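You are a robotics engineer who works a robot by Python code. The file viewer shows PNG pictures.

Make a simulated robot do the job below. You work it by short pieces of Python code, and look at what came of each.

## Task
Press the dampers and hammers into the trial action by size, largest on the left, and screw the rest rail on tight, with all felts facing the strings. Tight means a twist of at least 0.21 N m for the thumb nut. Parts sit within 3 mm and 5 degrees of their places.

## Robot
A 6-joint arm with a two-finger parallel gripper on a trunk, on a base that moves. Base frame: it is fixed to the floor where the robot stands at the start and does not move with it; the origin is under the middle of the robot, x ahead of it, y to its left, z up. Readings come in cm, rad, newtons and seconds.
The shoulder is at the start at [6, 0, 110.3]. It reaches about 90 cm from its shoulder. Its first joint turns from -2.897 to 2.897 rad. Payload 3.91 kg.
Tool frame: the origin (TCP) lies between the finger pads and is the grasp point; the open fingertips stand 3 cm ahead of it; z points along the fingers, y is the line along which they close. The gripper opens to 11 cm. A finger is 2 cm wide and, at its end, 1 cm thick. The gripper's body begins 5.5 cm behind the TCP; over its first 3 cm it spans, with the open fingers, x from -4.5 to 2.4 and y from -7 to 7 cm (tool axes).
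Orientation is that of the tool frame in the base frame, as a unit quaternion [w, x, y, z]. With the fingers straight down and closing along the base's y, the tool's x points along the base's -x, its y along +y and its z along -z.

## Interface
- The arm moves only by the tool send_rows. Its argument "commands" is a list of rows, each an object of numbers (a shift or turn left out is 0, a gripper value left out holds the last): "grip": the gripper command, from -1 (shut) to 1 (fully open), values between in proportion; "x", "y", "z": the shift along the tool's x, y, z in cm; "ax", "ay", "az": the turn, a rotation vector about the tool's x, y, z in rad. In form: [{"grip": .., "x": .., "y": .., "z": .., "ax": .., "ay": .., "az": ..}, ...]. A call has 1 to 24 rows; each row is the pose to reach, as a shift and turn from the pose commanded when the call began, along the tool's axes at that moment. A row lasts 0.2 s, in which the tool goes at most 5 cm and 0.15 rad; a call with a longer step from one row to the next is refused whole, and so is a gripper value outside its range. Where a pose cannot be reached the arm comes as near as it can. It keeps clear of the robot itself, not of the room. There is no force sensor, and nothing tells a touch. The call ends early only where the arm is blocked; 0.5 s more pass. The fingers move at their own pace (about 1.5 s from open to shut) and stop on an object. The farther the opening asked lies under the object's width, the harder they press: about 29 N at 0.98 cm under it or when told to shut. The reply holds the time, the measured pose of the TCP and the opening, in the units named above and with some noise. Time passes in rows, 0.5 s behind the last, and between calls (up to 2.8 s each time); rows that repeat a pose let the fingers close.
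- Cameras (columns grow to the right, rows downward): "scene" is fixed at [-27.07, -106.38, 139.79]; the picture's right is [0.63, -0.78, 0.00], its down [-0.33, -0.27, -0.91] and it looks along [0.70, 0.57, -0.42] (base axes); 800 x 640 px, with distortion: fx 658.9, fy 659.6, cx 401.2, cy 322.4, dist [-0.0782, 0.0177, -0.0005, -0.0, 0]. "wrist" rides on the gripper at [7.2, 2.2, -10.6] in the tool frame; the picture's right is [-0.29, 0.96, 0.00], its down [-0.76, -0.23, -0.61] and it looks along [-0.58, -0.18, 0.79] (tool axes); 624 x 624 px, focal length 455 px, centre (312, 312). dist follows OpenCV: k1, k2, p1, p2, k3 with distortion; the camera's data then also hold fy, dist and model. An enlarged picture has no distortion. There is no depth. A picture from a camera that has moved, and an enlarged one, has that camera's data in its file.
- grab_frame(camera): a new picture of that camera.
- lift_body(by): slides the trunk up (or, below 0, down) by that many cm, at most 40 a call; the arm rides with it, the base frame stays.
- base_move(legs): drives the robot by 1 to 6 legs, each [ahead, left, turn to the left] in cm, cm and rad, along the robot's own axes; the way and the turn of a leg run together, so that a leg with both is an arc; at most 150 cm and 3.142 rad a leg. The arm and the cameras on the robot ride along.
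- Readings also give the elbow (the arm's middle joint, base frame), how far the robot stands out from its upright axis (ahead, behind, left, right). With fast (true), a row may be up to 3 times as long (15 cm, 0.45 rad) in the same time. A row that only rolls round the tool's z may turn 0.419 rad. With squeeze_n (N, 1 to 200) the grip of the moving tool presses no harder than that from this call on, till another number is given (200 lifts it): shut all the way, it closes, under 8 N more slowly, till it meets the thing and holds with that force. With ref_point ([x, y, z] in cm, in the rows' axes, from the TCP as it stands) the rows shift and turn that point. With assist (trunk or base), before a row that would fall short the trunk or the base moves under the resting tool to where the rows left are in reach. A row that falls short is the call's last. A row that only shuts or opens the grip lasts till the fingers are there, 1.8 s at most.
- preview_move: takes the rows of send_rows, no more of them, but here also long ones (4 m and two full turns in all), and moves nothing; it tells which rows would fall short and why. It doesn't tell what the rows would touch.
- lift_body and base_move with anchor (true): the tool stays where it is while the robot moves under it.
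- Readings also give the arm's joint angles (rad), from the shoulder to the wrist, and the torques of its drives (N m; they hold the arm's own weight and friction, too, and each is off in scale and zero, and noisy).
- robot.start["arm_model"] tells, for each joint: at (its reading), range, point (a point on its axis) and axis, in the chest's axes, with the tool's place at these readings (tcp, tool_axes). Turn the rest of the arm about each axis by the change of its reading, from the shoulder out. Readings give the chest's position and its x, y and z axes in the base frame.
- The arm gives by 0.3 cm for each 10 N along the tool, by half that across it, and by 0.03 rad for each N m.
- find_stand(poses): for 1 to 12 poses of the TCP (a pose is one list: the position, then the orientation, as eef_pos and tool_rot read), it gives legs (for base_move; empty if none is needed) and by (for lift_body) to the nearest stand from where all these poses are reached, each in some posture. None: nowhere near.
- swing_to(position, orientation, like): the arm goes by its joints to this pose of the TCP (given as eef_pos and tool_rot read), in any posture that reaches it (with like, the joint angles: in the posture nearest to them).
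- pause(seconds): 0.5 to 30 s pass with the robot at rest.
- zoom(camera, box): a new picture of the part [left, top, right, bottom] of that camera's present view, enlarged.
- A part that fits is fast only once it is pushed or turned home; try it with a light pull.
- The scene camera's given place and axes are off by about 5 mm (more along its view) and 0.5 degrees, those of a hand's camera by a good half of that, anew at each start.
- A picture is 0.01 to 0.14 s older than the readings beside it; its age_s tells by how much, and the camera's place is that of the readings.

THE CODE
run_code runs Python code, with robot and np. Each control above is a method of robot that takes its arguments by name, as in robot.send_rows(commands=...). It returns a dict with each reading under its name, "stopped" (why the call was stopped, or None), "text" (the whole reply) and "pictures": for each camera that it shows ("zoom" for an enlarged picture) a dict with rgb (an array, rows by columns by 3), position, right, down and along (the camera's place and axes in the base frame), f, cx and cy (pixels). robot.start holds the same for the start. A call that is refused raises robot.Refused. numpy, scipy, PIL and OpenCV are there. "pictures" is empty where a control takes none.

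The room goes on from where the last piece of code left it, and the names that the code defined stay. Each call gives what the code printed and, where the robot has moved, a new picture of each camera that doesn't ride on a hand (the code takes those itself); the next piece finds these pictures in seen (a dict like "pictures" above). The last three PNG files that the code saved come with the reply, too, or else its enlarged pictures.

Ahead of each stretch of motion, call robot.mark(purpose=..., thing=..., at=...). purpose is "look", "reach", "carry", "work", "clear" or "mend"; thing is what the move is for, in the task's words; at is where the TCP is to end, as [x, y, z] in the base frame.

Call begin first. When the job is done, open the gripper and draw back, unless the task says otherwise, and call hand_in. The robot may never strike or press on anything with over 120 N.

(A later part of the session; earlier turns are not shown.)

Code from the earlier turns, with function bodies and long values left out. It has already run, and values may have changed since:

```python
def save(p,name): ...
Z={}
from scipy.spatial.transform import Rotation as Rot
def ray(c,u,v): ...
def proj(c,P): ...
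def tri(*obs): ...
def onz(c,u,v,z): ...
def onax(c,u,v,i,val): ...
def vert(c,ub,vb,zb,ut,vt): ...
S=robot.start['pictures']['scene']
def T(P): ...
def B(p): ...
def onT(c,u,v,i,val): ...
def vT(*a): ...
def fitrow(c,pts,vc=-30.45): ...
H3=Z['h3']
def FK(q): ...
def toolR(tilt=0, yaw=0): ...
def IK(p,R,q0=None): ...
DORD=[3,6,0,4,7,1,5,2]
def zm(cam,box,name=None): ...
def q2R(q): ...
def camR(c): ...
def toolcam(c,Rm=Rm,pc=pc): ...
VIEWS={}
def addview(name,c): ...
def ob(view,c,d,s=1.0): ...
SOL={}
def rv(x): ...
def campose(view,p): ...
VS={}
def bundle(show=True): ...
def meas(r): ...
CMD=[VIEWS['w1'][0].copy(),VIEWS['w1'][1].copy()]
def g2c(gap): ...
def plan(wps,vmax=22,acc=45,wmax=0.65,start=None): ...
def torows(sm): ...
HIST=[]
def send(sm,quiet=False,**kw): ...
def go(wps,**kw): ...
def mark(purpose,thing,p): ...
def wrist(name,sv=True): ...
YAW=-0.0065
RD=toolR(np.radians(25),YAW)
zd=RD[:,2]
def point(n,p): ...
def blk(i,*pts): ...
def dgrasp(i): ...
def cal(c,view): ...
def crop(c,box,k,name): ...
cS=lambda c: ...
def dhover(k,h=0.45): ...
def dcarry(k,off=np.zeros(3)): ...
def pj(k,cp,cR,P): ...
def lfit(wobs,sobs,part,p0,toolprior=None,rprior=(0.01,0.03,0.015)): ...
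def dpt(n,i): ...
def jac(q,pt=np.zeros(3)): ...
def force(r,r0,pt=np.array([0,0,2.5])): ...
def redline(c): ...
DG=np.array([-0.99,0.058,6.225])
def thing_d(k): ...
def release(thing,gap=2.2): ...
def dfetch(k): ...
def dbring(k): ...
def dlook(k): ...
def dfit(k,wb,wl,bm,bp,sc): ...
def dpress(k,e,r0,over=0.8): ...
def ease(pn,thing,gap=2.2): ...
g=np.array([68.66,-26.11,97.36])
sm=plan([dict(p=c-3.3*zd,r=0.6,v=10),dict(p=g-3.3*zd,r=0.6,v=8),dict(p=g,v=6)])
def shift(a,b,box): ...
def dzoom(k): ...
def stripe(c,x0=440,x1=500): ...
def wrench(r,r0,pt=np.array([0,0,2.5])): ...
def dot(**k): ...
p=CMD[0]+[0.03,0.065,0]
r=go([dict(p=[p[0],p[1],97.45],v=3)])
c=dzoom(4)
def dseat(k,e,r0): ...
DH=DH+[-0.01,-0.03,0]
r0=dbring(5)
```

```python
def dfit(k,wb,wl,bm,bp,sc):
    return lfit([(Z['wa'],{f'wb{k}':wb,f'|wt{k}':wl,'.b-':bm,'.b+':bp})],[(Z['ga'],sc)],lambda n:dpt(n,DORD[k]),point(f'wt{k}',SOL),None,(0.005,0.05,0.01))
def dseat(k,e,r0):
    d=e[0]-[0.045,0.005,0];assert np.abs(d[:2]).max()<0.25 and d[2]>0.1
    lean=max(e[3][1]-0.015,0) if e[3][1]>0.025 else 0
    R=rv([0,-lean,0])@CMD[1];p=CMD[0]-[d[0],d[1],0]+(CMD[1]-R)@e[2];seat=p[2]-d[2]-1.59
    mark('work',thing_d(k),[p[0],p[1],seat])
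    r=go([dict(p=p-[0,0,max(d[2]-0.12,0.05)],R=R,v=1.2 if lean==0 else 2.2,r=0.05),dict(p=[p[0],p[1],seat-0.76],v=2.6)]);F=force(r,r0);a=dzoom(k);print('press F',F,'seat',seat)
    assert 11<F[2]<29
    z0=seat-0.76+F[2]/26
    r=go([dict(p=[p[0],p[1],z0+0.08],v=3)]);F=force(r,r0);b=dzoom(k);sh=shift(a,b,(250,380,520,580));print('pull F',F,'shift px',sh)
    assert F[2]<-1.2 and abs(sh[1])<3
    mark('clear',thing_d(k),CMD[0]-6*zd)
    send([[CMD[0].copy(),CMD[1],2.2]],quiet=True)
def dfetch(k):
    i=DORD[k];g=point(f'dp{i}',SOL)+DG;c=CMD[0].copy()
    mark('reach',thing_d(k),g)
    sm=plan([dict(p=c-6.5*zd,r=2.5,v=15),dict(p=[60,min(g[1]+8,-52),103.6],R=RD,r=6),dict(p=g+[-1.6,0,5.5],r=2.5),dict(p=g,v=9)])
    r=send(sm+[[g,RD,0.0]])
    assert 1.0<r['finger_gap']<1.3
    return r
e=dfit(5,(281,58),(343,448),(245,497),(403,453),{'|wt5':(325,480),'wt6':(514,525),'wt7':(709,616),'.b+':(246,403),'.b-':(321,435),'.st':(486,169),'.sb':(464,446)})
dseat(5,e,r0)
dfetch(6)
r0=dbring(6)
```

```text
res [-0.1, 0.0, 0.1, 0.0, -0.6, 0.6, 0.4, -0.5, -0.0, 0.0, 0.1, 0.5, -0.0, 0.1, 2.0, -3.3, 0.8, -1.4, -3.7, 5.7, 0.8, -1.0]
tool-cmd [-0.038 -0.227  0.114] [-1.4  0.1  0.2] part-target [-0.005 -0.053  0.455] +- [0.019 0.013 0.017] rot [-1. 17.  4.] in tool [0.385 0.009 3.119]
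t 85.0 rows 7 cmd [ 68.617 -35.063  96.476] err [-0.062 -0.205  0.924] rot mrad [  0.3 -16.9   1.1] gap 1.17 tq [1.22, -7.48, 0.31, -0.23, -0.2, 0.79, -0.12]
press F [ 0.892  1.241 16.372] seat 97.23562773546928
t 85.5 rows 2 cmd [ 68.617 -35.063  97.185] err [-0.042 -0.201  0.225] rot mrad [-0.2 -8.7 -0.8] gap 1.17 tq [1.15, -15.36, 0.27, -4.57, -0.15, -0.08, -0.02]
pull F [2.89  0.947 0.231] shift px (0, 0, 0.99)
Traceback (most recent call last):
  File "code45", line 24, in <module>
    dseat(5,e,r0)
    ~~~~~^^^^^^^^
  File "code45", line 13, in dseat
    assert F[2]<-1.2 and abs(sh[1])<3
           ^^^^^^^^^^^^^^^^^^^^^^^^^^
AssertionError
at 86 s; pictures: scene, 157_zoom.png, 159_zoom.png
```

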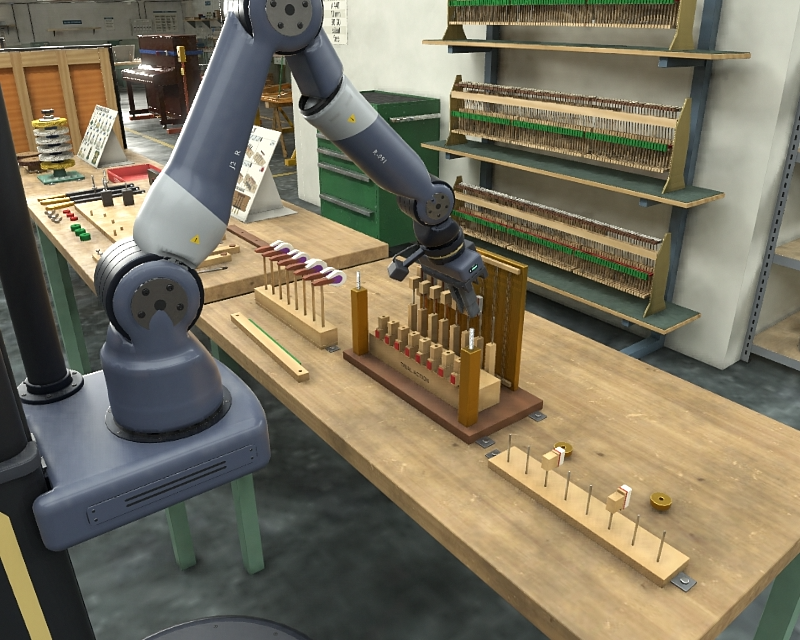

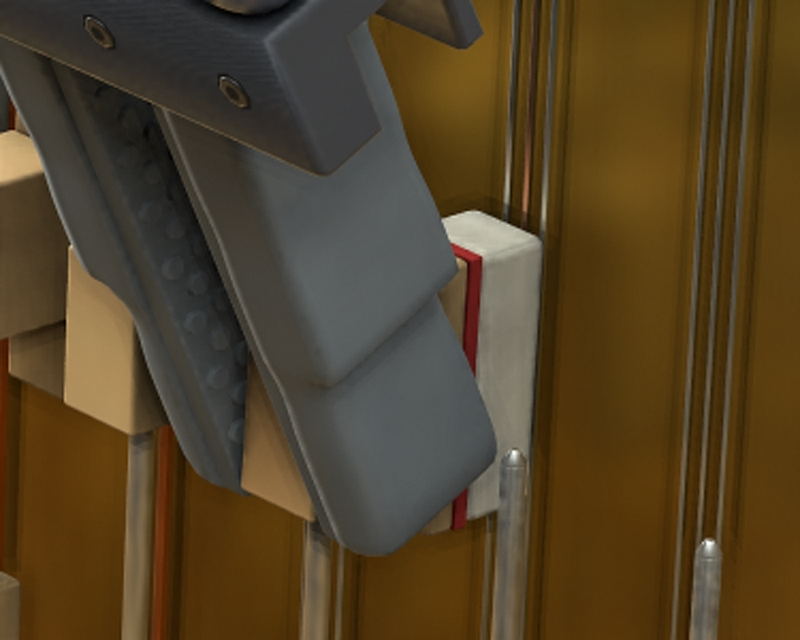

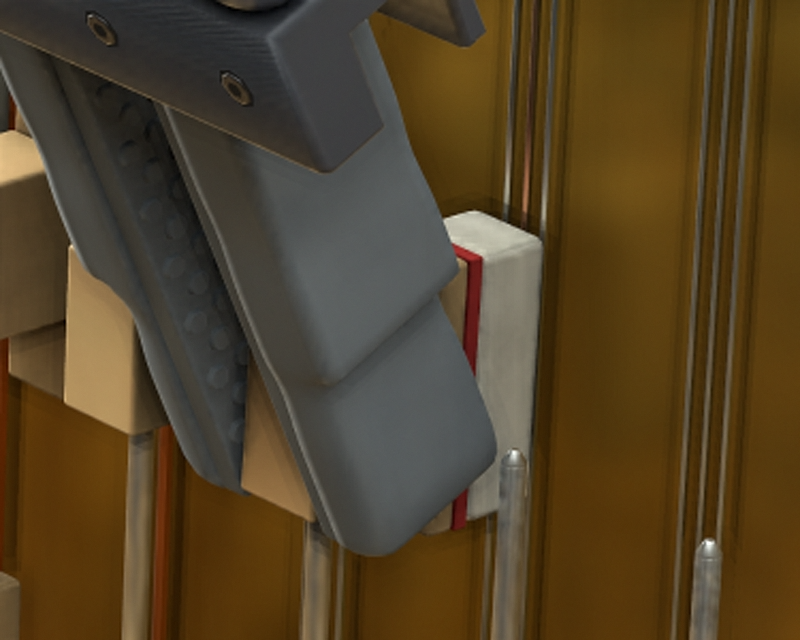

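```python
a=dzoom(5)
r=send([[CMD[0]+[0,0,0.13],CMD[1],None]]);F=force(r,r0);sh=shift(a,dzoom(5),(250,380,520,580));print(F,sh)
assert F[2]<-1.2 and abs(sh[1])<3
def dseat(k,e,r0):
    d=e[0]-[0.045,0.005,0];assert np.abs(d[:2]).max()<0.25 and d[2]>0.1
    p=CMD[0]-[d[0],d[1],0];seat=p[2]-d[2]-1.59
    mark('work',thing_d(k),[p[0],p[1],seat])
    r=go([dict(p=p-[0,0,max(d[2]-0.12,0.05)],v=1.2,r=0.05),dict(p=[p[0],p[1],seat-0.76],v=2.6)]);F=force(r,r0);a=dzoom(k);print('press F',F,'seat',seat)
    assert 11<F[2]<29
    z0=seat+0.3*(F[2]/24-0.76)
    r=go([dict(p=[p[0],p[1],z0+0.1],v=3)]);F=force(r,r0);b=dzoom(k);sh=shift(a,b,(250,380,520,580));print('pull F',F,'shift px',sh)
    assert F[2]<-0.8 and abs(sh[1])<3
    mark('clear',thing_d(k),CMD[0]-6*zd)
    send([[CMD[0].copy(),CMD[1],2.2]],quiet=True)
mark('clear',thing_d(5),CMD[0]-6*zd)
send([[CMD[0].copy(),CMD[1],2.2]],quiet=True)
dfetch(6)
DH=DH+[0.02,0.02,0]
r0=dbring(6)
```

```text
t 86.0 rows 1 cmd [ 68.617 -35.063  97.315] err [-0.042 -0.201  0.095] rot mrad [ 1.5 -6.5 -0.4] gap 1.17 tq [1.45, -17.79, 0.29, -5.92, -0.16, -0.43, -0.03]
[ 3.463  1.492 -4.714] (0, 0, 0.94)
t 91.3 rows 19 cmd [ 57.391 -74.51   87.563] err [ 0.006 -0.198  0.047] rot mrad [2.9 4.3 6.5] gap 1.17 tq [2.46, -22.73, 0.22, -7.1, 0.16, -1.01, -0.09]
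t 95.1 rows 17 cmd [ 68.566 -38.102  99.28 ] err [ 0.095 -0.155  0.2  ] rot mrad [-2.   3.3  1.1] gap 1.17 tq [0.59, -16.52, 0.17, -5.63, 0.14, -0.51, -0.1]
pred {'wt6': [332.0, 436.0], 'wt7': [527.0, 527.0]}
at 95 s; pictures: scene, wa.png, ga.png
```

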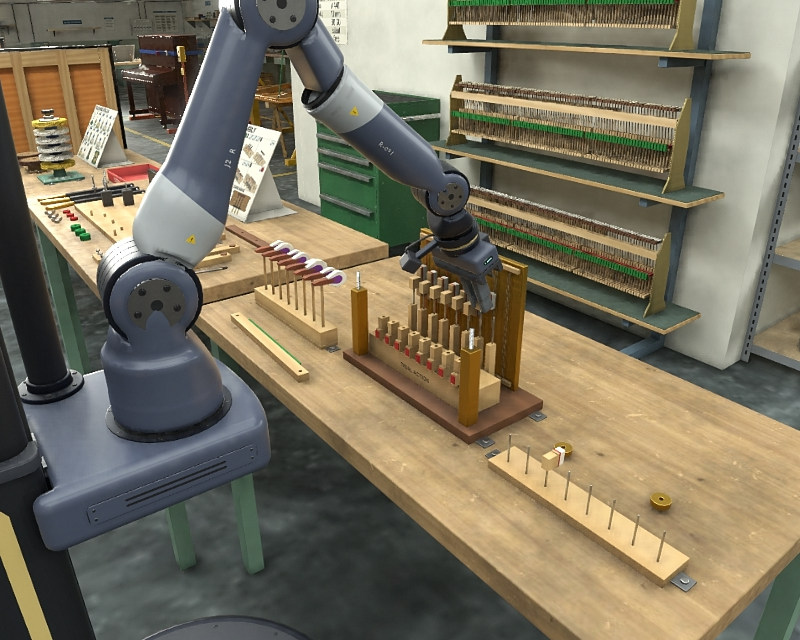

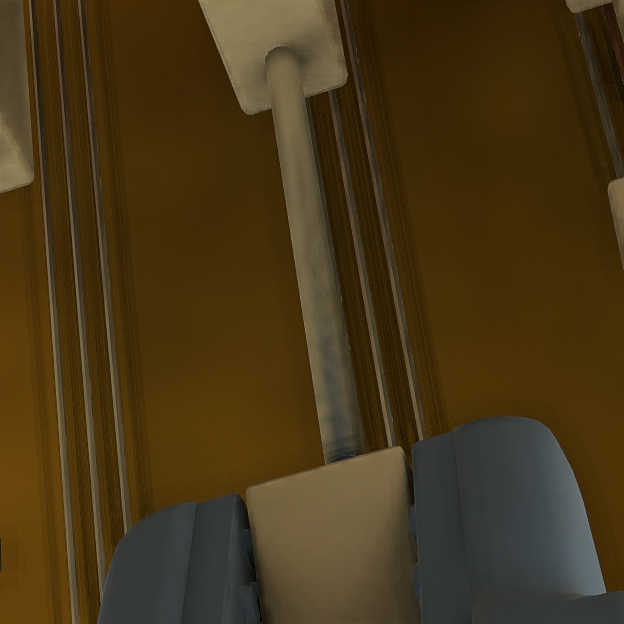

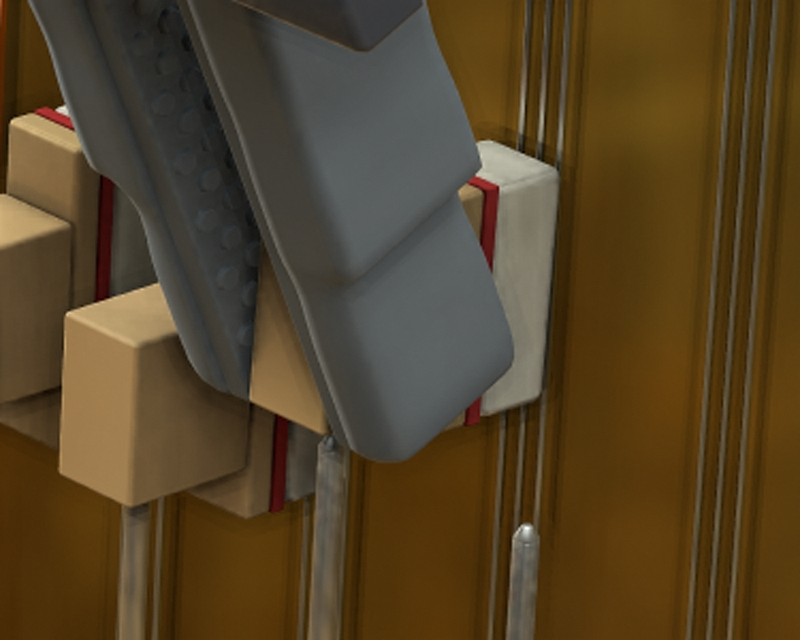

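```python
e=dfit(6,(282,57),(342,440),(246,488),(403,445),{'|wt6':(330,480),'wt7':(526,524),'.b+':(249,401),'.b-':(326,436),'.st':(492,187),'.sb':(472,424)})
dseat(6,e,r0)
dfetch(7)
r0=dbring(7)
```

```text
res [-0.4, 0.1, 0.2, 0.0, -0.9, 0.6, 0.9, -0.5, 0.7, 0.0, 0.7, 0.6, 1.7, -1.8, 1.0, -1.0, -3.2, 1.9, 0.6, 1.1]
tool-cmd [-0.066 -0.244  0.133] [-2.5  0.2 -0.1] part-target [-0.007 -0.045  0.401] +- [0.02  0.013 0.019] rot [ 3.  7. -1.] in tool [0.41  0.019 3.187]
t 96.7 rows 7 cmd [ 68.618 -38.053  96.529] err [-0.047 -0.299  0.881] rot mrad [ -1.3 -14.7   7.1] gap 1.17 tq [1.76, -7.33, 0.16, -0.89, -0.23, 0.38, -0.1]
press F [-2.577  2.676 18.868] seat 97.28936749843024
t 97.3 rows 2 cmd [ 68.618 -38.053  97.397] err [-0.028 -0.294  0.023] rot mrad [-1.6 -4.5  3.2] gap 1.17 tq [1.62, -18.33, 0.22, -6.28, -0.15, -0.6, -0.07]
pull F [ 1.758  1.831 -3.975] shift px (0, 0, 0.99)
t 102.4 rows 16 cmd [ 57.472 -63.71   87.563] err [ 0.123 -0.127  0.157] rot mrad [ 2.3 -0.1  2. ] gap 1.17 tq [1.91, -19.74, 0.28, -5.3, 0.19, -0.57, -0.07]
t 105.6 rows 14 cmd [ 68.545 -41.103  99.28 ] err [ 0.062 -0.079 -0.04 ] rot mrad [ 2.1 -2.1  4. ] gap 1.16 tq [0.63, -17.22, 0.19, -5.33, 0.12, -0.51, -0.09]
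pred {'wt7': [328.0, 435.0]}
at 106 s; pictures: scene, wa.png, ga.png
```

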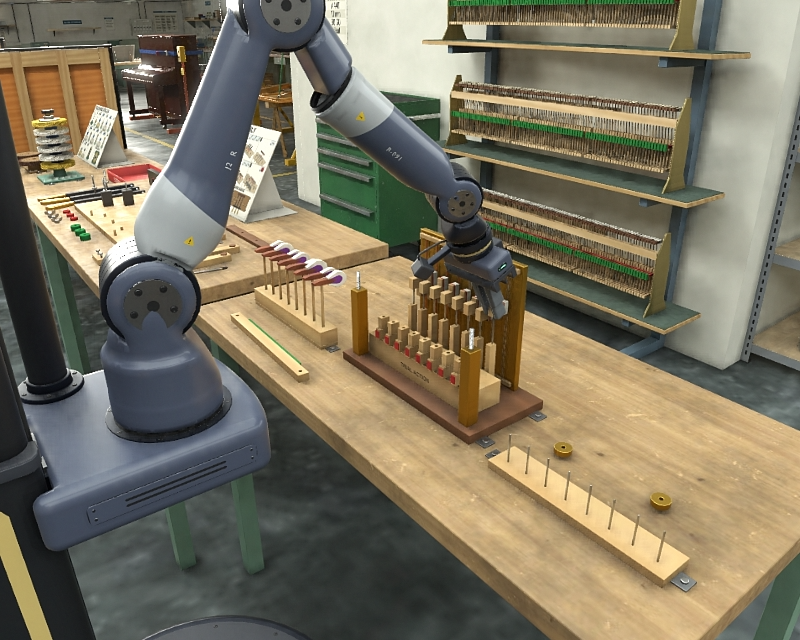

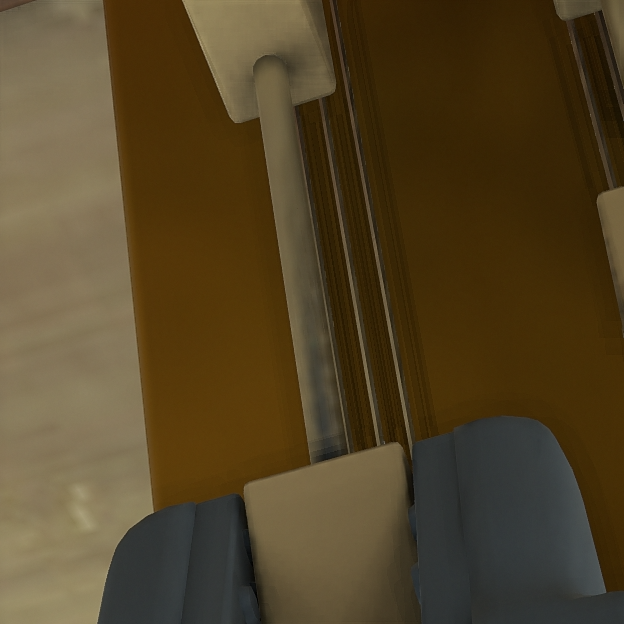

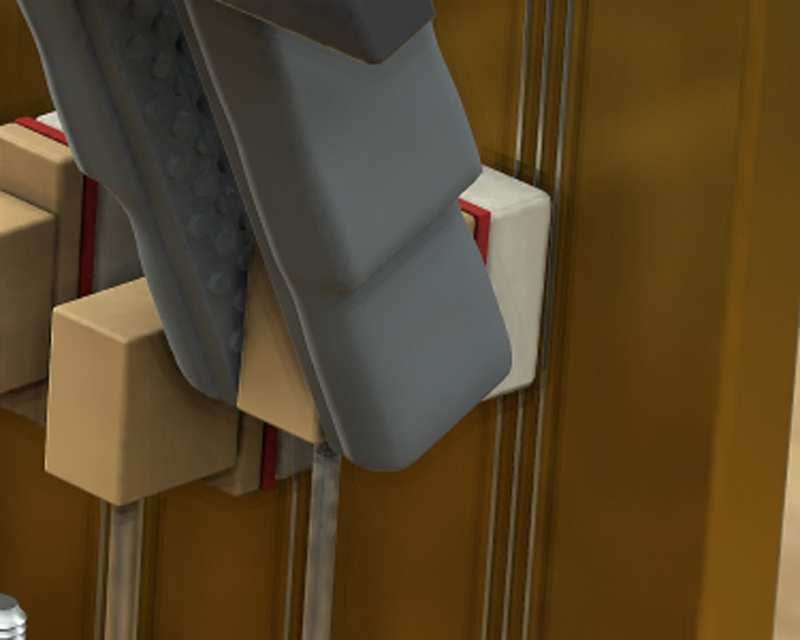

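```python
e=dfit(7,(269,66),(326,440),(244,484),(402,441),{'|wt7':(325,480),'|wt6':(124,520),'.b+':(237,408),'.b-':(316,443),'.st':(484,213)})
dseat(7,e,r0)
RH=toolR(0,YAW)
def thing_h(k): return thing_d(k).replace('damper','hammer')
OFFH=np.array([0.0,-0.17,0.1])
g=point('hr5',SOL)+[0,0,9.67+2.1]-OFFH
mark('reach',thing_h(0),g)
c=CMD[0].copy()
sm=plan([dict(p=c-7.5*zd,r=3,v=15),dict(p=[59.5,-16,106],R=RH,r=8),dict(p=g+[0,0,8.5],r=3),dict(p=g+[0,0,4.5],v=12)])
print(robot.preview_move(commands=torows(sm))['text'])
r=send(sm)
w6=wrist('w6');addview('w6',w6)
zm('wrist',[225,60,405,240],'w6a')
zm('scene',[265,215,355,340],'g6')
```

```text
res [-0.4, 0.0, 0.3, 0.0, -0.4, 0.5, 0.4, -0.4, -0.3, 0.0, 0.2, 0.0, 1.8, -2.6, 1.7, -0.3, -3.5, 2.9]
tool-cmd [-0.052 -0.127  0.061] [-1.9  0.4  0.2] part-target [0.006 0.065 0.291] +- [0.021 0.014 0.03 ] rot [ 1.  5. -6.] in tool [0.426 0.008 3.222]
t 107.1 rows 6 cmd [ 68.584 -41.163  96.639] err [ 0.045 -0.024  0.771] rot mrad [ -2.3 -14.8   2.8] gap 1.16 tq [1.39, -8.04, 0.42, 0.07, -0.27, 0.78, -0.1]
press F [-0.539  1.598 18.068] seat 97.3992803151843
t 107.9 rows 2 cmd [ 68.584 -41.163  97.497] err [ 0.089  0.007 -0.057] rot mrad [ 0.6 -6.6  3.4] gap 1.16 tq [0.79, -18.94, 0.2, -5.66, -0.08, -0.17, -0.07]
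pull F [ 2.44  -0.148 -4.093] shift px (0, -3, 0.99)
Traceback (most recent call last):
  File "code48", line 3, in <module>
    dseat(7,e,r0)
    ~~~~~^^^^^^^^
  File "code46", line 13, in dseat
    assert F[2]<-0.8 and abs(sh[1])<3
           ^^^^^^^^^^^^^^^^^^^^^^^^^^
AssertionError
at 108 s; pictures: scene, 181_zoom.png, 183_zoom.png
```

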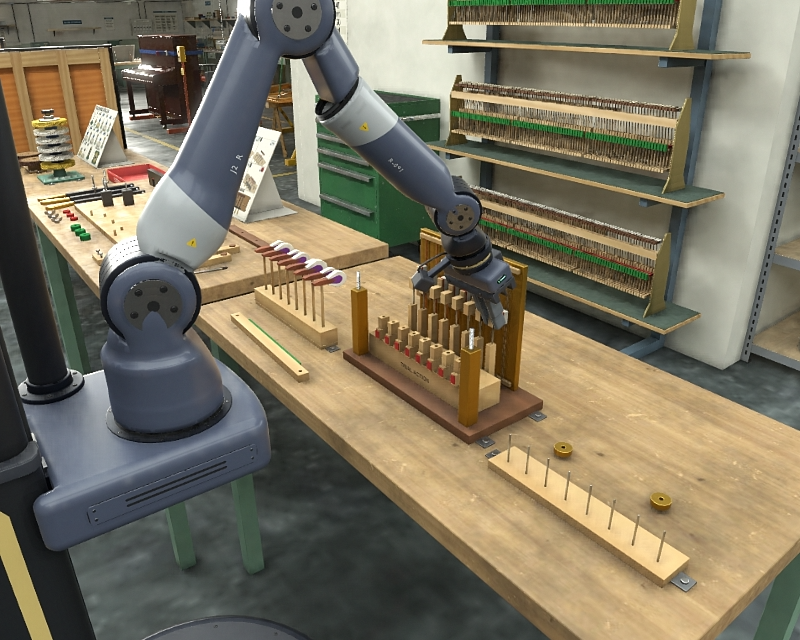

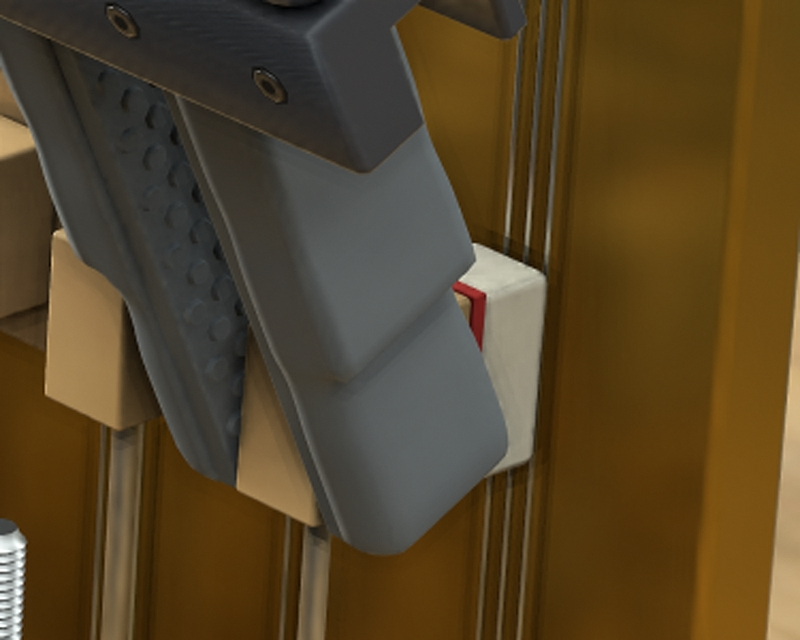

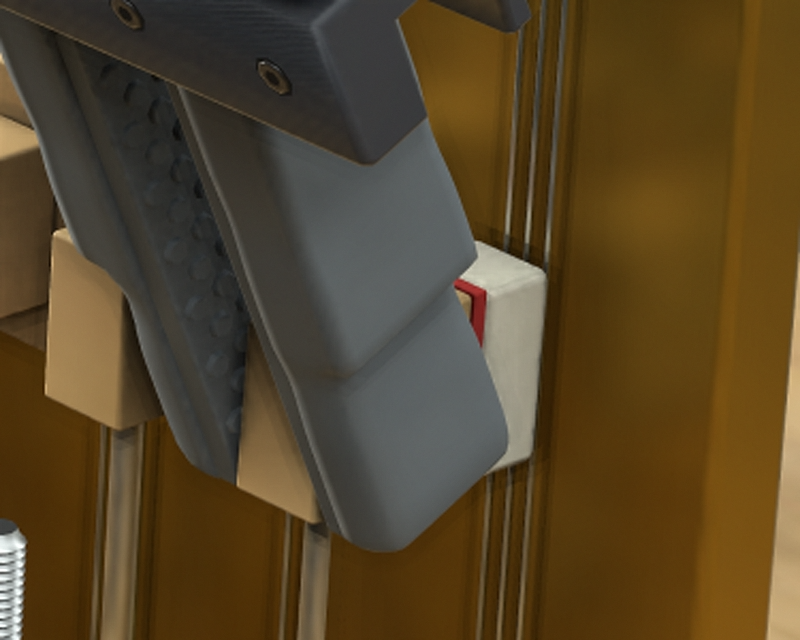

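```python
mark('clear',thing_d(7),CMD[0]-6*zd)
send([[CMD[0]-[0,0,0.08],CMD[1],2.2]],quiet=True)
RH=toolR(0,YAW)
def thing_h(k): return thing_d(k).replace('damper','hammer')
OFFH=np.array([0.0,-0.17,0.1])
g=point('hr5',SOL)+[0,0,9.67+2.1]-OFFH
mark('reach',thing_h(0),g)
c=CMD[0].copy()
sm=plan([dict(p=c-7.5*zd,r=3,v=15),dict(p=[59.5,-16,106],R=RH,r=8),dict(p=g+[0,0,8.5],r=3),dict(p=g+[0,0,4.5],v=12)])
print(robot.preview_move(commands=torows(sm))['text'])
r=send(sm)
w6=wrist('w6');addview('w6',w6)
zm('wrist',[225,60,405,240],'w6a')
zm('scene',[265,215,355,340],'g6')
```

```text
every row is in reach
t 112.7 rows 16 cmd [ 58.802   2.556 100.007] err [ 0.047 -0.171  0.173] rot mrad [-2.  -0.2  3.3] gap 2.14 tq [1.05, -19.81, 0.02, -6.7, 0.03, 0.03, -0.12]
w6 cam-derived err [-0.068 -0.138  0.079] [-1.7 -0.2  3.3]
at 113 s; pictures: scene, w6.png, w6a.png, g6.png
```

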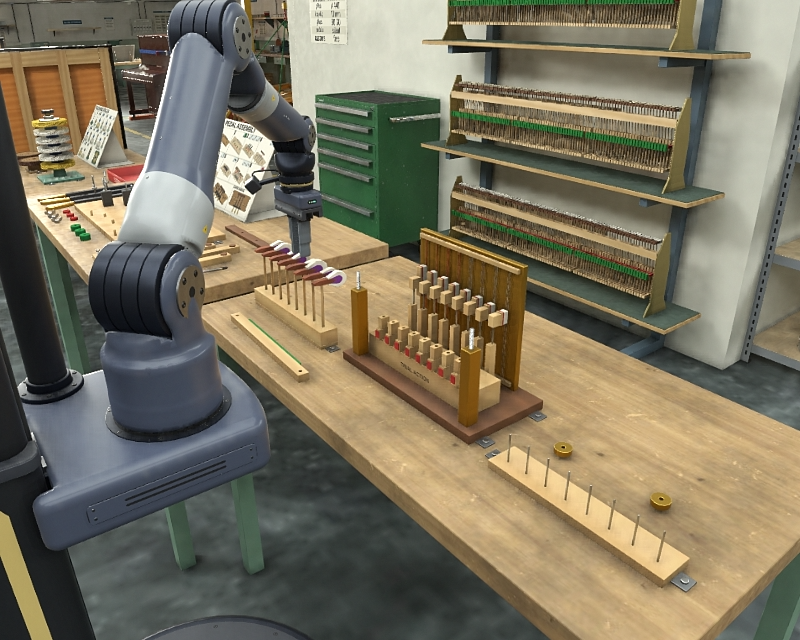

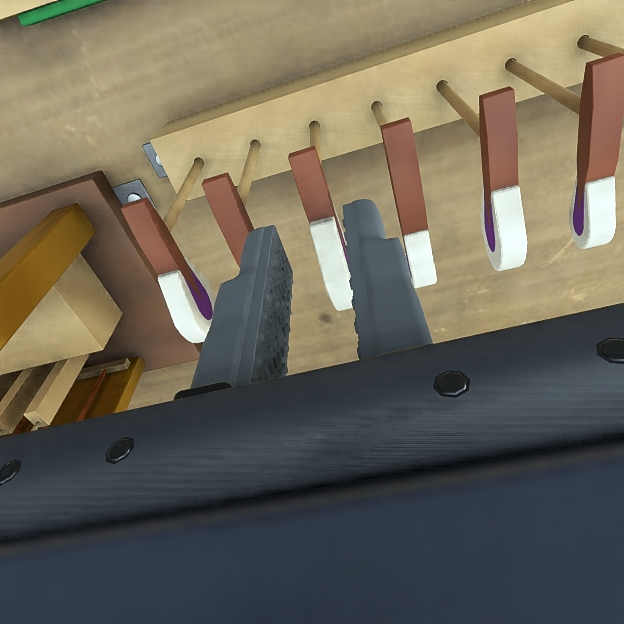

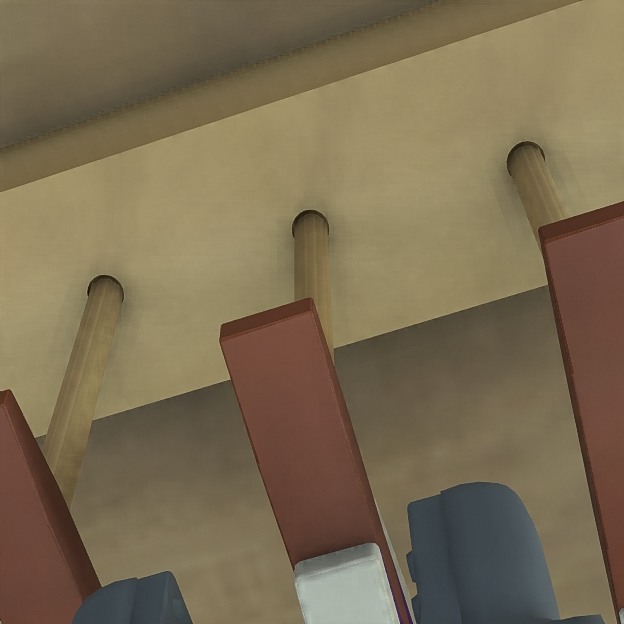

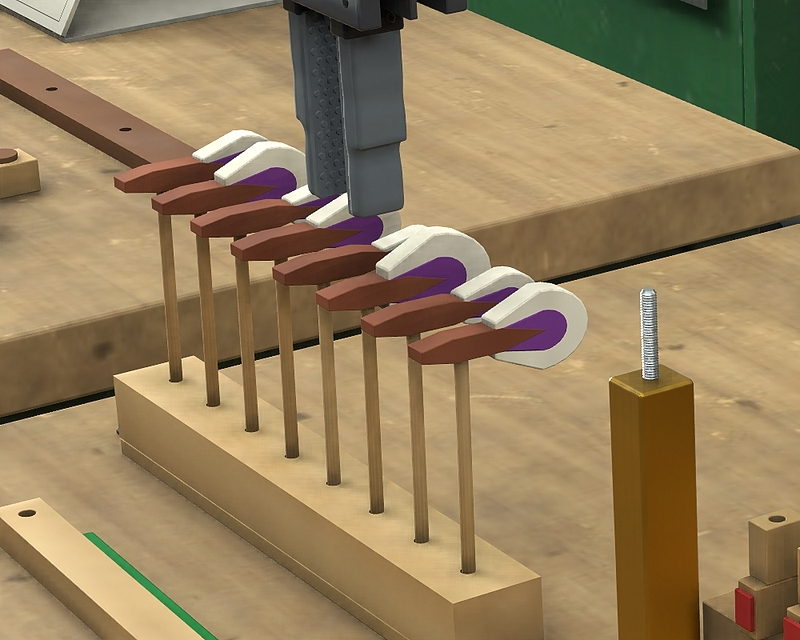

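```python
VS['w6']=[.08]*3+[.0015]*3
ob('w6',Z['w6a'],dict(hr5=(310,228),hr6=(105,292),hr4=(526,159)),1.5)
ob('w6',w6,dict(hr7=(198,162),hr3=(442,86),hr2=(511,65),hr1=(584,43),tabNL=(133,197)),0.8)
ob('S',Z['g6'],{f'hr{i}':p for i,p in enumerate([(176,379),(213,404),(252,429),(292,456),(334,483),(377,511),(422,540),(468,571)])},1.2)
ob('T',Z['w6a'],{'f|-1.07|1':(171,571),'f|1.07|1':(408,503)},3)
SOL0=dict(SOL)
bundle(False)
print({k:np.round(SOL[k],3).tolist() for k in ('uw','vc','zwt','yaw','uh','zh','hu','hvc','hz','hyaw','us','zs','C','S')})
print('tool-cmd',VIEWS['w6'][0]+SOL['w6'][:3]-CMD[0])
o=point('hr5',SOL);cw=cal(Z['w6a'],'w6')
for a,b in (((220,338),(73,347)),((312,310),(44,331)),((221,324),(73,375))):
    P,e_=tri((cw,*a),(cS(H3),*b));print(P-o,e_)
print('felt start',[tri((cw,*a),(cS(H3),*b))[0]-o for a,b in (((296,577),(215,280)),((377,551),(188,265)))])
print('shank top7',onax(cS(Z['g6']),461,362,1,point('hr7',SOL)[1])-point('hr7',SOL))
print('shank top7',onax(cS(H3),392,504,1,point('hr7',SOL)[1])-point('hr7',SOL))
for i,p_ in ((0,(166,220)),(1,(204,242)),(2,(242,265)),(3,(283,290)),(4,(326,315)),(5,(370,342)),(6,(416,368))): print(i,onax(cS(Z['g6']),*p_,1,point(f'hr{i}',SOL)[1])-point(f'hr{i}',SOL))
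```

```text
rms 0.57 []
{'uw': 69.49, 'vc': -30.755, 'zwt': 95.964, 'yaw': -0.007, 'uh': 62.497, 'zh': 90.49, 'hu': 58.804, 'hvc': 7.805, 'hz': 83.799, 'hyaw': -0.006, 'us': 60.263, 'zs': 98.337, 'C': [0.028, -0.163, -0.016, -0.006, 0.0, 0.002], 'S': [-0.617, -0.224, 0.095, 0.001, 0.003, 0.002]}
tool-cmd [-0.019 -0.128  0.102]
[-1.791 -0.516  9.777] [0.015, 0.015]
[-1.765  0.523  9.739] [0.026, 0.026]
[-1.807 -0.519  9.302] [0.006, 0.006]
felt start [array([ 0.931, -0.487, 10.324]), array([ 0.945,  0.486, 10.284])]
shank top7 [ 0.202 -0.     8.736]
shank top7 [ 0.207 -0.     8.654]
0 [ 0.237 -0.     7.467]
1 [0.241 0.    7.465]
2 [0.18 0.   7.47]
3 [0.187 0.    7.409]
4 [0.217 0.    7.383]
5 [0.216 0.    7.321]
6 [ 0.232 -0.     7.341]
at 113 s; pictures: none, as the robot has not moved
```

```python
OFFH=np.array([-0.02,-0.14,0.10])
RP=rv([0,0.021,0])@RH
def hgrasp(i): return point(f'hr{i}',SOL)+[0.27,0,9.5+2.1]-OFFH
g=hgrasp(5)
mark('reach',thing_h(0),g)
r=send(plan([dict(p=g,R=RP,v=7)])+[[g,RP,0.0]])
assert 0.85<r['finger_gap']<1.15
zm('wrist',[225,60,445,280],'w7a')
def hbring(k,z):
    g=CMD[0].copy();h=point(f'hole{k}',SOL)-OFFH+HH;h[2]=z
    mark('carry',thing_h(k),h-[0,0,3])
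    sm=plan([dict(p=g+[0.1,0,5.2],r=1.4,v=12),dict(p=[54.6,g[1]-0.3,g[2]+8],r=1.5,v=16),dict(p=[54.6,h[1]+1.5,z+1.6],R=RH,r=3.5),dict(p=h+[0,0,1.3],r=1.2,v=14),dict(p=h,v=6)])
    return send(sm)
HH=np.zeros(3)
r0=hbring(0,106.2)
w8=wrist('w8')
zm('wrist',[240,50,380,190],'wa')
zm('scene',[355,265,415,345],'ga')
```

```text
t 114.7 rows 6 cmd [59.06   2.541 95.299] err [-0.003 -0.292  0.191] rot mrad [-2.5  0.8  3.4] gap 1.01 tq [0.79, -21.24, 0.44, -5.78, 0.0, -0.02, -0.08]
t 117.9 rows 14 cmd [ 62.586 -20.114 106.2  ] err [ 0.146 -0.184  0.06 ] rot mrad [-4.7  5.5  1.4] gap 1.0 tq [0.52, -16.7, 0.19, -6.34, -0.03, -0.09, -0.08]
w8 cam-derived err [-0.082 -0.16   0.011] [-4.8  4.1  3.1]
at 118 s; pictures: scene, w8.png, wa.png, ga.png
```

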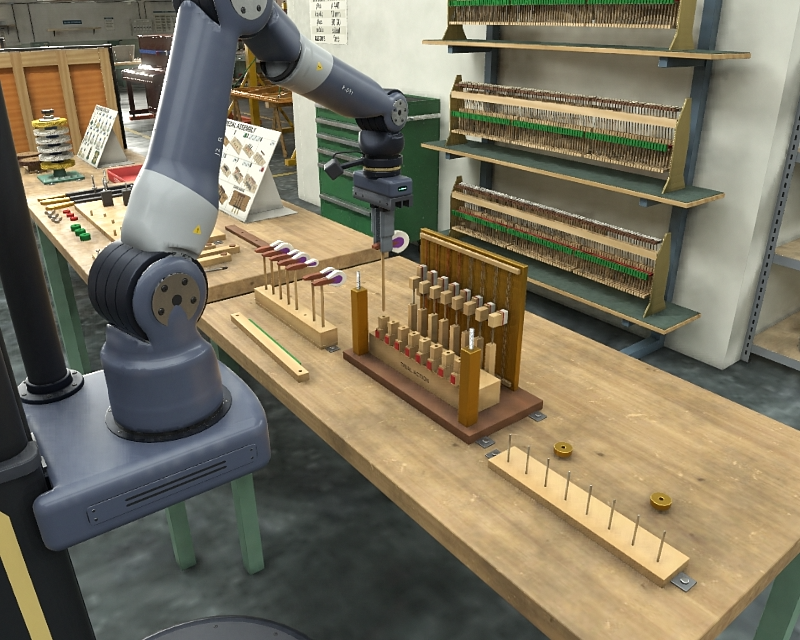

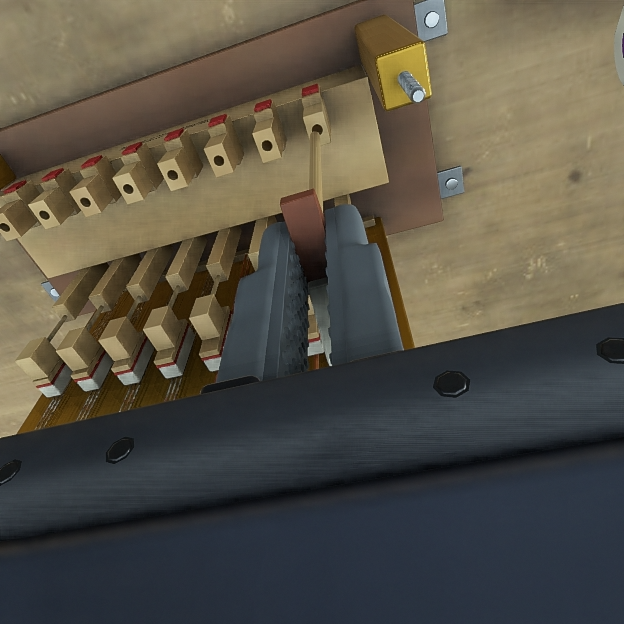

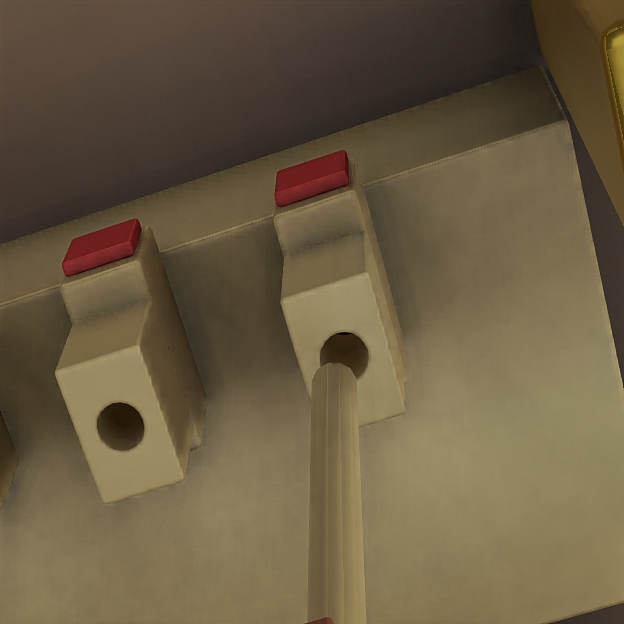

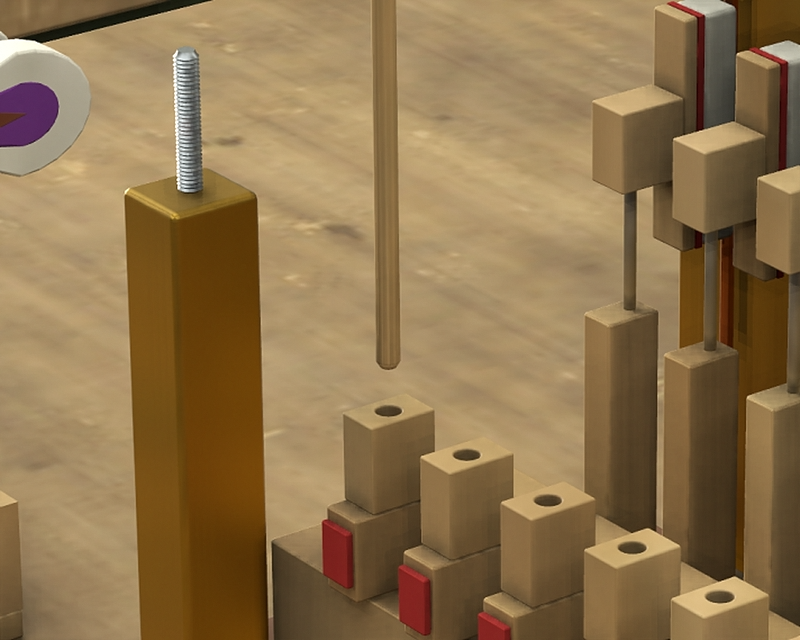

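```python
addview('w8',w8);VS['w8']=[.08]*3+[.0015]*3
ob('w8',Z['wa'],dict(hole0=(344.5,356),hole1=(120.5,426)),1)
ob('w8',w8,dict(hole2=(219,160),hole3=(173,174),hole4=(128,188),hole5=(86,201),hole6=(45,215),hole7=(5,227),stL=(418,96),tabNL=(432,19),tabFR=(54,293)),0.7)
ob('S',Z['ga'],dict(hole0=(388.5,411),hole1=(466,455),hole2=(547,500),hole3=(632,547),hole4=(719,596),stL=(186,51)),1)
bundle(False)
print({k:np.round(SOL[k],3).tolist() for k in ('uw','vc','zwt','yaw','uh','zh','hu','hvc','hz','hyaw','us','zs','ds','C','S')})
def hpt(n): return np.array({'e':[0,0,0.],'m':[0,0,6.]}[n])
def hfit(k,w,s):
    return lfit([(Z['wa'],w)],[(Z['ga'],s)],hpt,point(f'hole{k}',SOL),None,(0.02,0.02,0.01))
e=hfit(0,{'hole0':(344.5,356),'hole1':(120.5,426),'.e':(334.5,386),'|.m':(336.5,600)},{'hole0':(388.5,411),'hole1':(466,455),'.e':(388.5,361),'|.m':(385,50)})
```

```text
rms 0.58 []
{'uw': 69.479, 'vc': -30.737, 'zwt': 95.954, 'yaw': -0.006, 'uh': 62.489, 'zh': 90.46, 'hu': 58.783, 'hvc': 7.815, 'hz': 83.79, 'hyaw': -0.006, 'us': 60.261, 'zs': 98.32, 'ds': 15.089, 'C': [0.026, -0.164, -0.028, -0.006, 0.0, 0.002], 'S': [-0.643, -0.141, 0.08, 0.002, 0.003, 0.001]}
res [-0.2, -0.3, -0.2, 0.2, 0.0, 0.0, 0.0, 0.0, -0.4, -0.2, 0.4, -0.3, 0.0, 0.1, 0.0, 0.0]
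tool-cmd [-0.09  -0.221  0.012] [-2.7  1.   0.3] part-target [-0.055 -0.117  1.295] +- [0.024 0.022 0.044] rot [ 1.  1. -0.] in tool [-0.021  0.019 14.457]
at 118 s; pictures: none, as the robot has not moved
```

```python
p=CMD[0]-[e[0][0],e[0][1],e[0][2]-0.35]
mark('work',thing_h(0),p-[0,0,2.3])
r0=go([dict(p=p,v=3)])
def hlook(k):
    zm('wrist',[245,70,375,200],'wa')
    u,v=proj(S,B(point(f'hole{k}',SOL)+[0.5,0.27,-0.6]))
    zm('scene',[u-22,v-34,u+33,v+14],'ga')
hlook(0)
```

```text
t 118.9 rows 2 cmd [ 62.64  -19.997 105.255] err [ 0.15   0.011 -0.035] rot mrad [-4.4  3.5  1.4] gap 1.0 tq [0.78, -16.41, 0.09, -6.23, -0.01, -0.07, -0.1]
at 119 s; pictures: scene, wa.png, ga.png
```

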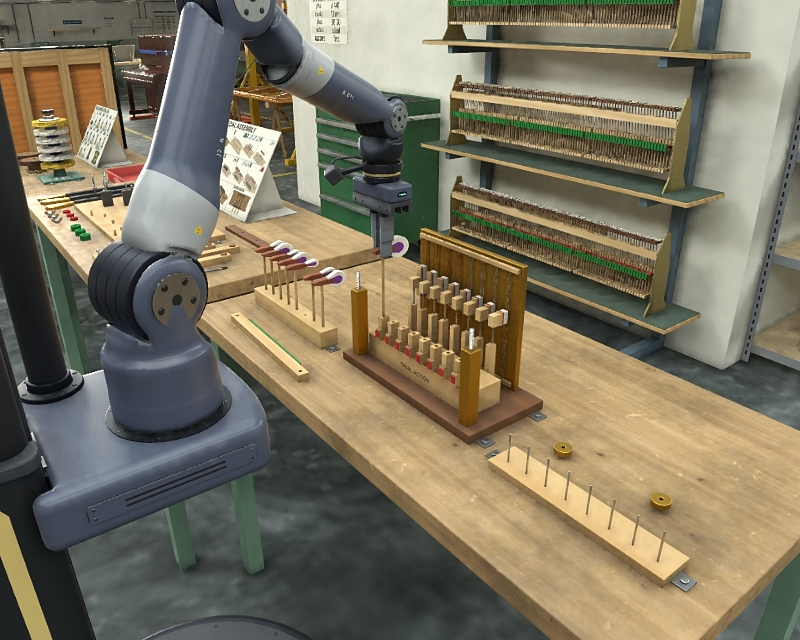

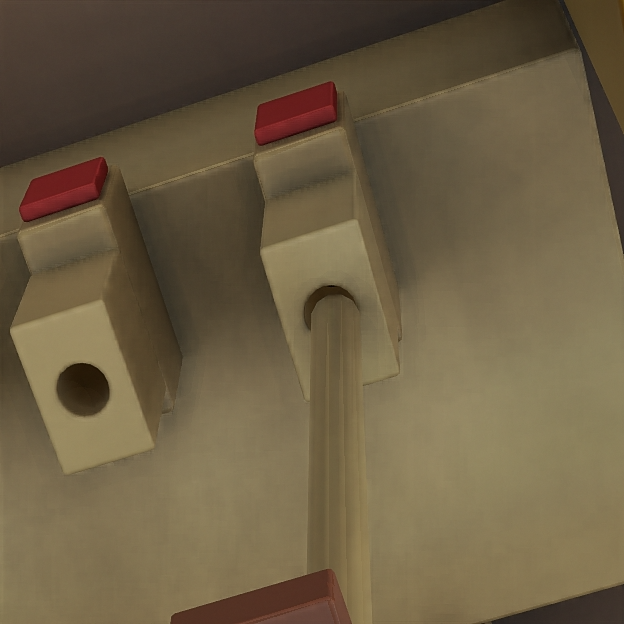

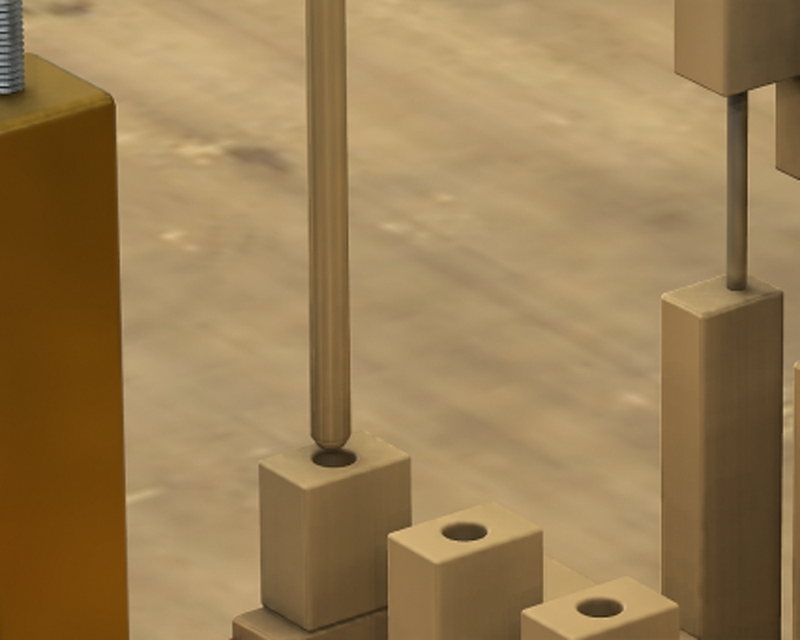

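```python
e=hfit(0,{'hole0':(330.5,311),'hole1':(83,389),'.e':(335.5,319),'|.m':(338.5,550)},{'hole0':(334,458),'hole1':(465,532),'.e':(331,435),'|.m':(326,30)})
TIP=np.array([0,0,14.4])
p=CMD[0]-[e[0][0]*0.7,e[0][1]*0.6,0];ztop=CMD[0][2]-e[0][2]
r=go([dict(p=p-[0,0,0.15],v=1,r=0.05),dict(p=[p[0],p[1],ztop-1.5],v=3)]);print(force(r,r0,TIP),ztop)
hlook(0)
```

```text
res [0.1, 0.2, -0.4, 0.0, 0.1, -0.2, 0.0, 0.0, -0.0, 0.3, -0.5, -0.6, 0.3, -0.1, -0.0, 0.0]
tool-cmd [-0.088 -0.168  0.023] [-1.9  0.9 -0.2] part-target [0.002 0.057 0.33 ] +- [0.02  0.02  0.029] rot [-0. -0.  0.] in tool [-0.018  0.011 14.488]
t 120.0 rows 4 cmd [ 62.639 -20.031 103.425] err [ 0.028 -0.087 -0.015] rot mrad [-4.4  3.5  1.4] gap 1.0 tq [1.28, -16.35, -0.06, -6.34, -0.1, 0.2, -0.06]
[ 0.     0.878 -0.202] 104.92499872158633
at 120 s; pictures: scene, wa.png, ga.png
```

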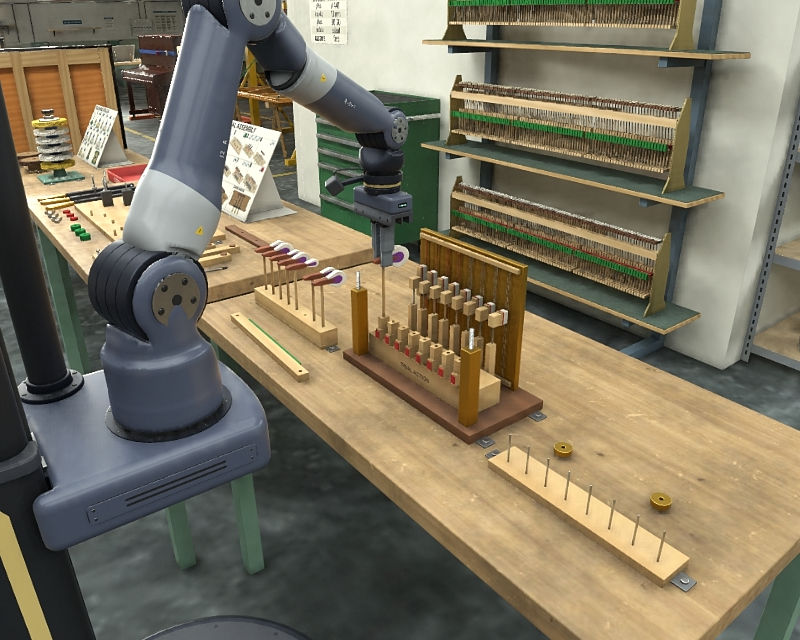

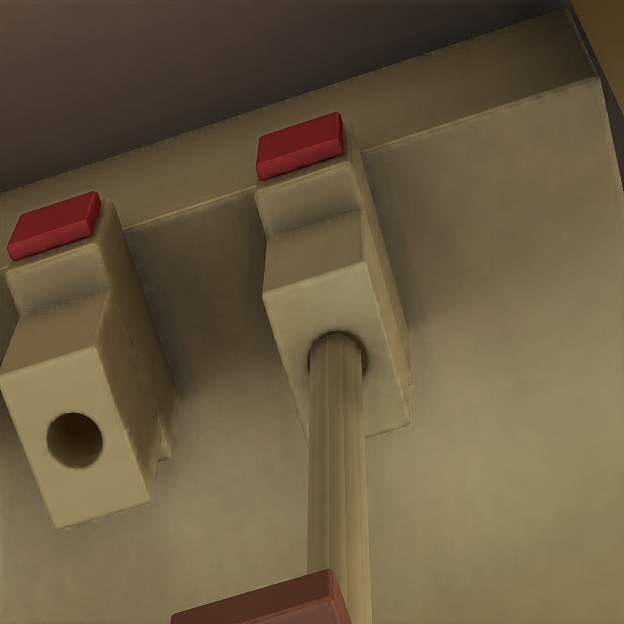

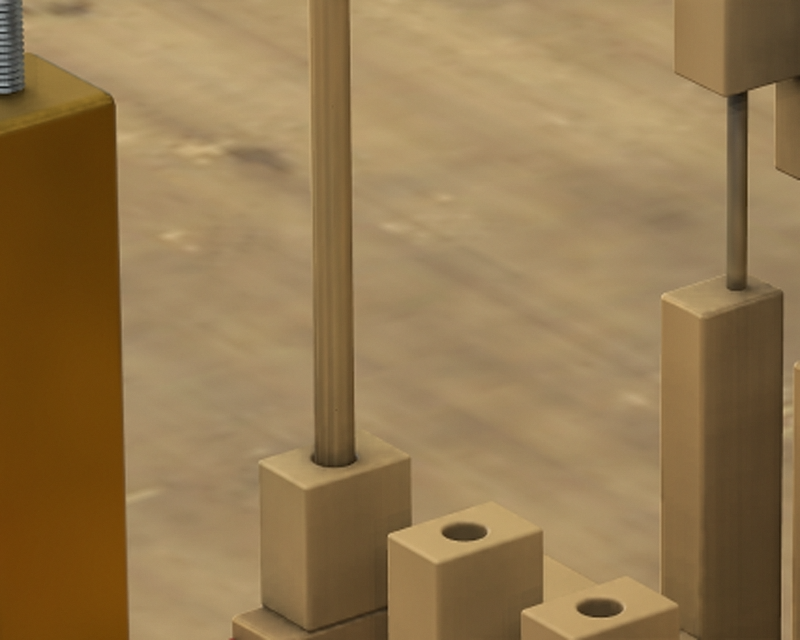

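```python
def hzoom(k):
    u,v=proj(S,B(point(f'hole{k}',SOL)+[2.2,0.27,9.6]));return zm('scene',[u-25,v-22,u+25,v+22])
for it in range(4):
    r=go([dict(p=CMD[0]-[0,0,0.55],v=2.8)]);F=force(r,r0,TIP);print(F,ztop-CMD[0][2])
    if F[2]>2: break
a=hzoom(0);save(a,'c1.png')
if F[2]<16:
    r=go([dict(p=CMD[0]-[0,0,(19-F[2])/30],v=2.8)]);F=force(r,r0,TIP);print(F,ztop-CMD[0][2])
b=hzoom(0);save(b,'c2.png');print(shift(a,b,(420,200,700,480)))
```

```text
t 120.8 rows 2 cmd [ 62.639 -20.031 102.875] err [ 0.076 -0.158  0.035] rot mrad [-4.4  3.5  1.4] gap 1.0 tq [1.21, -16.24, 0.11, -6.62, 0.05, 0.04, -0.11]
[-0.576  0.465  0.276] 2.049999999999997
t 121.4 rows 2 cmd [ 62.639 -20.031 102.325] err [ 0.072 -0.097  0.585] rot mrad [-2.2  1.8  1.4] gap 1.0 tq [1.12, -11.52, 0.24, -3.9, 0.02, -0.31, -0.12]
[-1.281  0.171 11.21 ] 2.5999999999999943
t 121.7 rows 1 cmd [ 62.639 -20.031 102.065] err [ 0.06  -0.09   0.845] rot mrad [-4.2  1.5  1.4] gap 1.0 tq [-0.15, -9.39, 0.24, -1.97, 0.21, -0.44, -0.04]
[-0.183 -1.754 16.047] 2.859660765749595
(0, 0, 0.99)
at 122 s; pictures: scene, c1.png, c2.png
```

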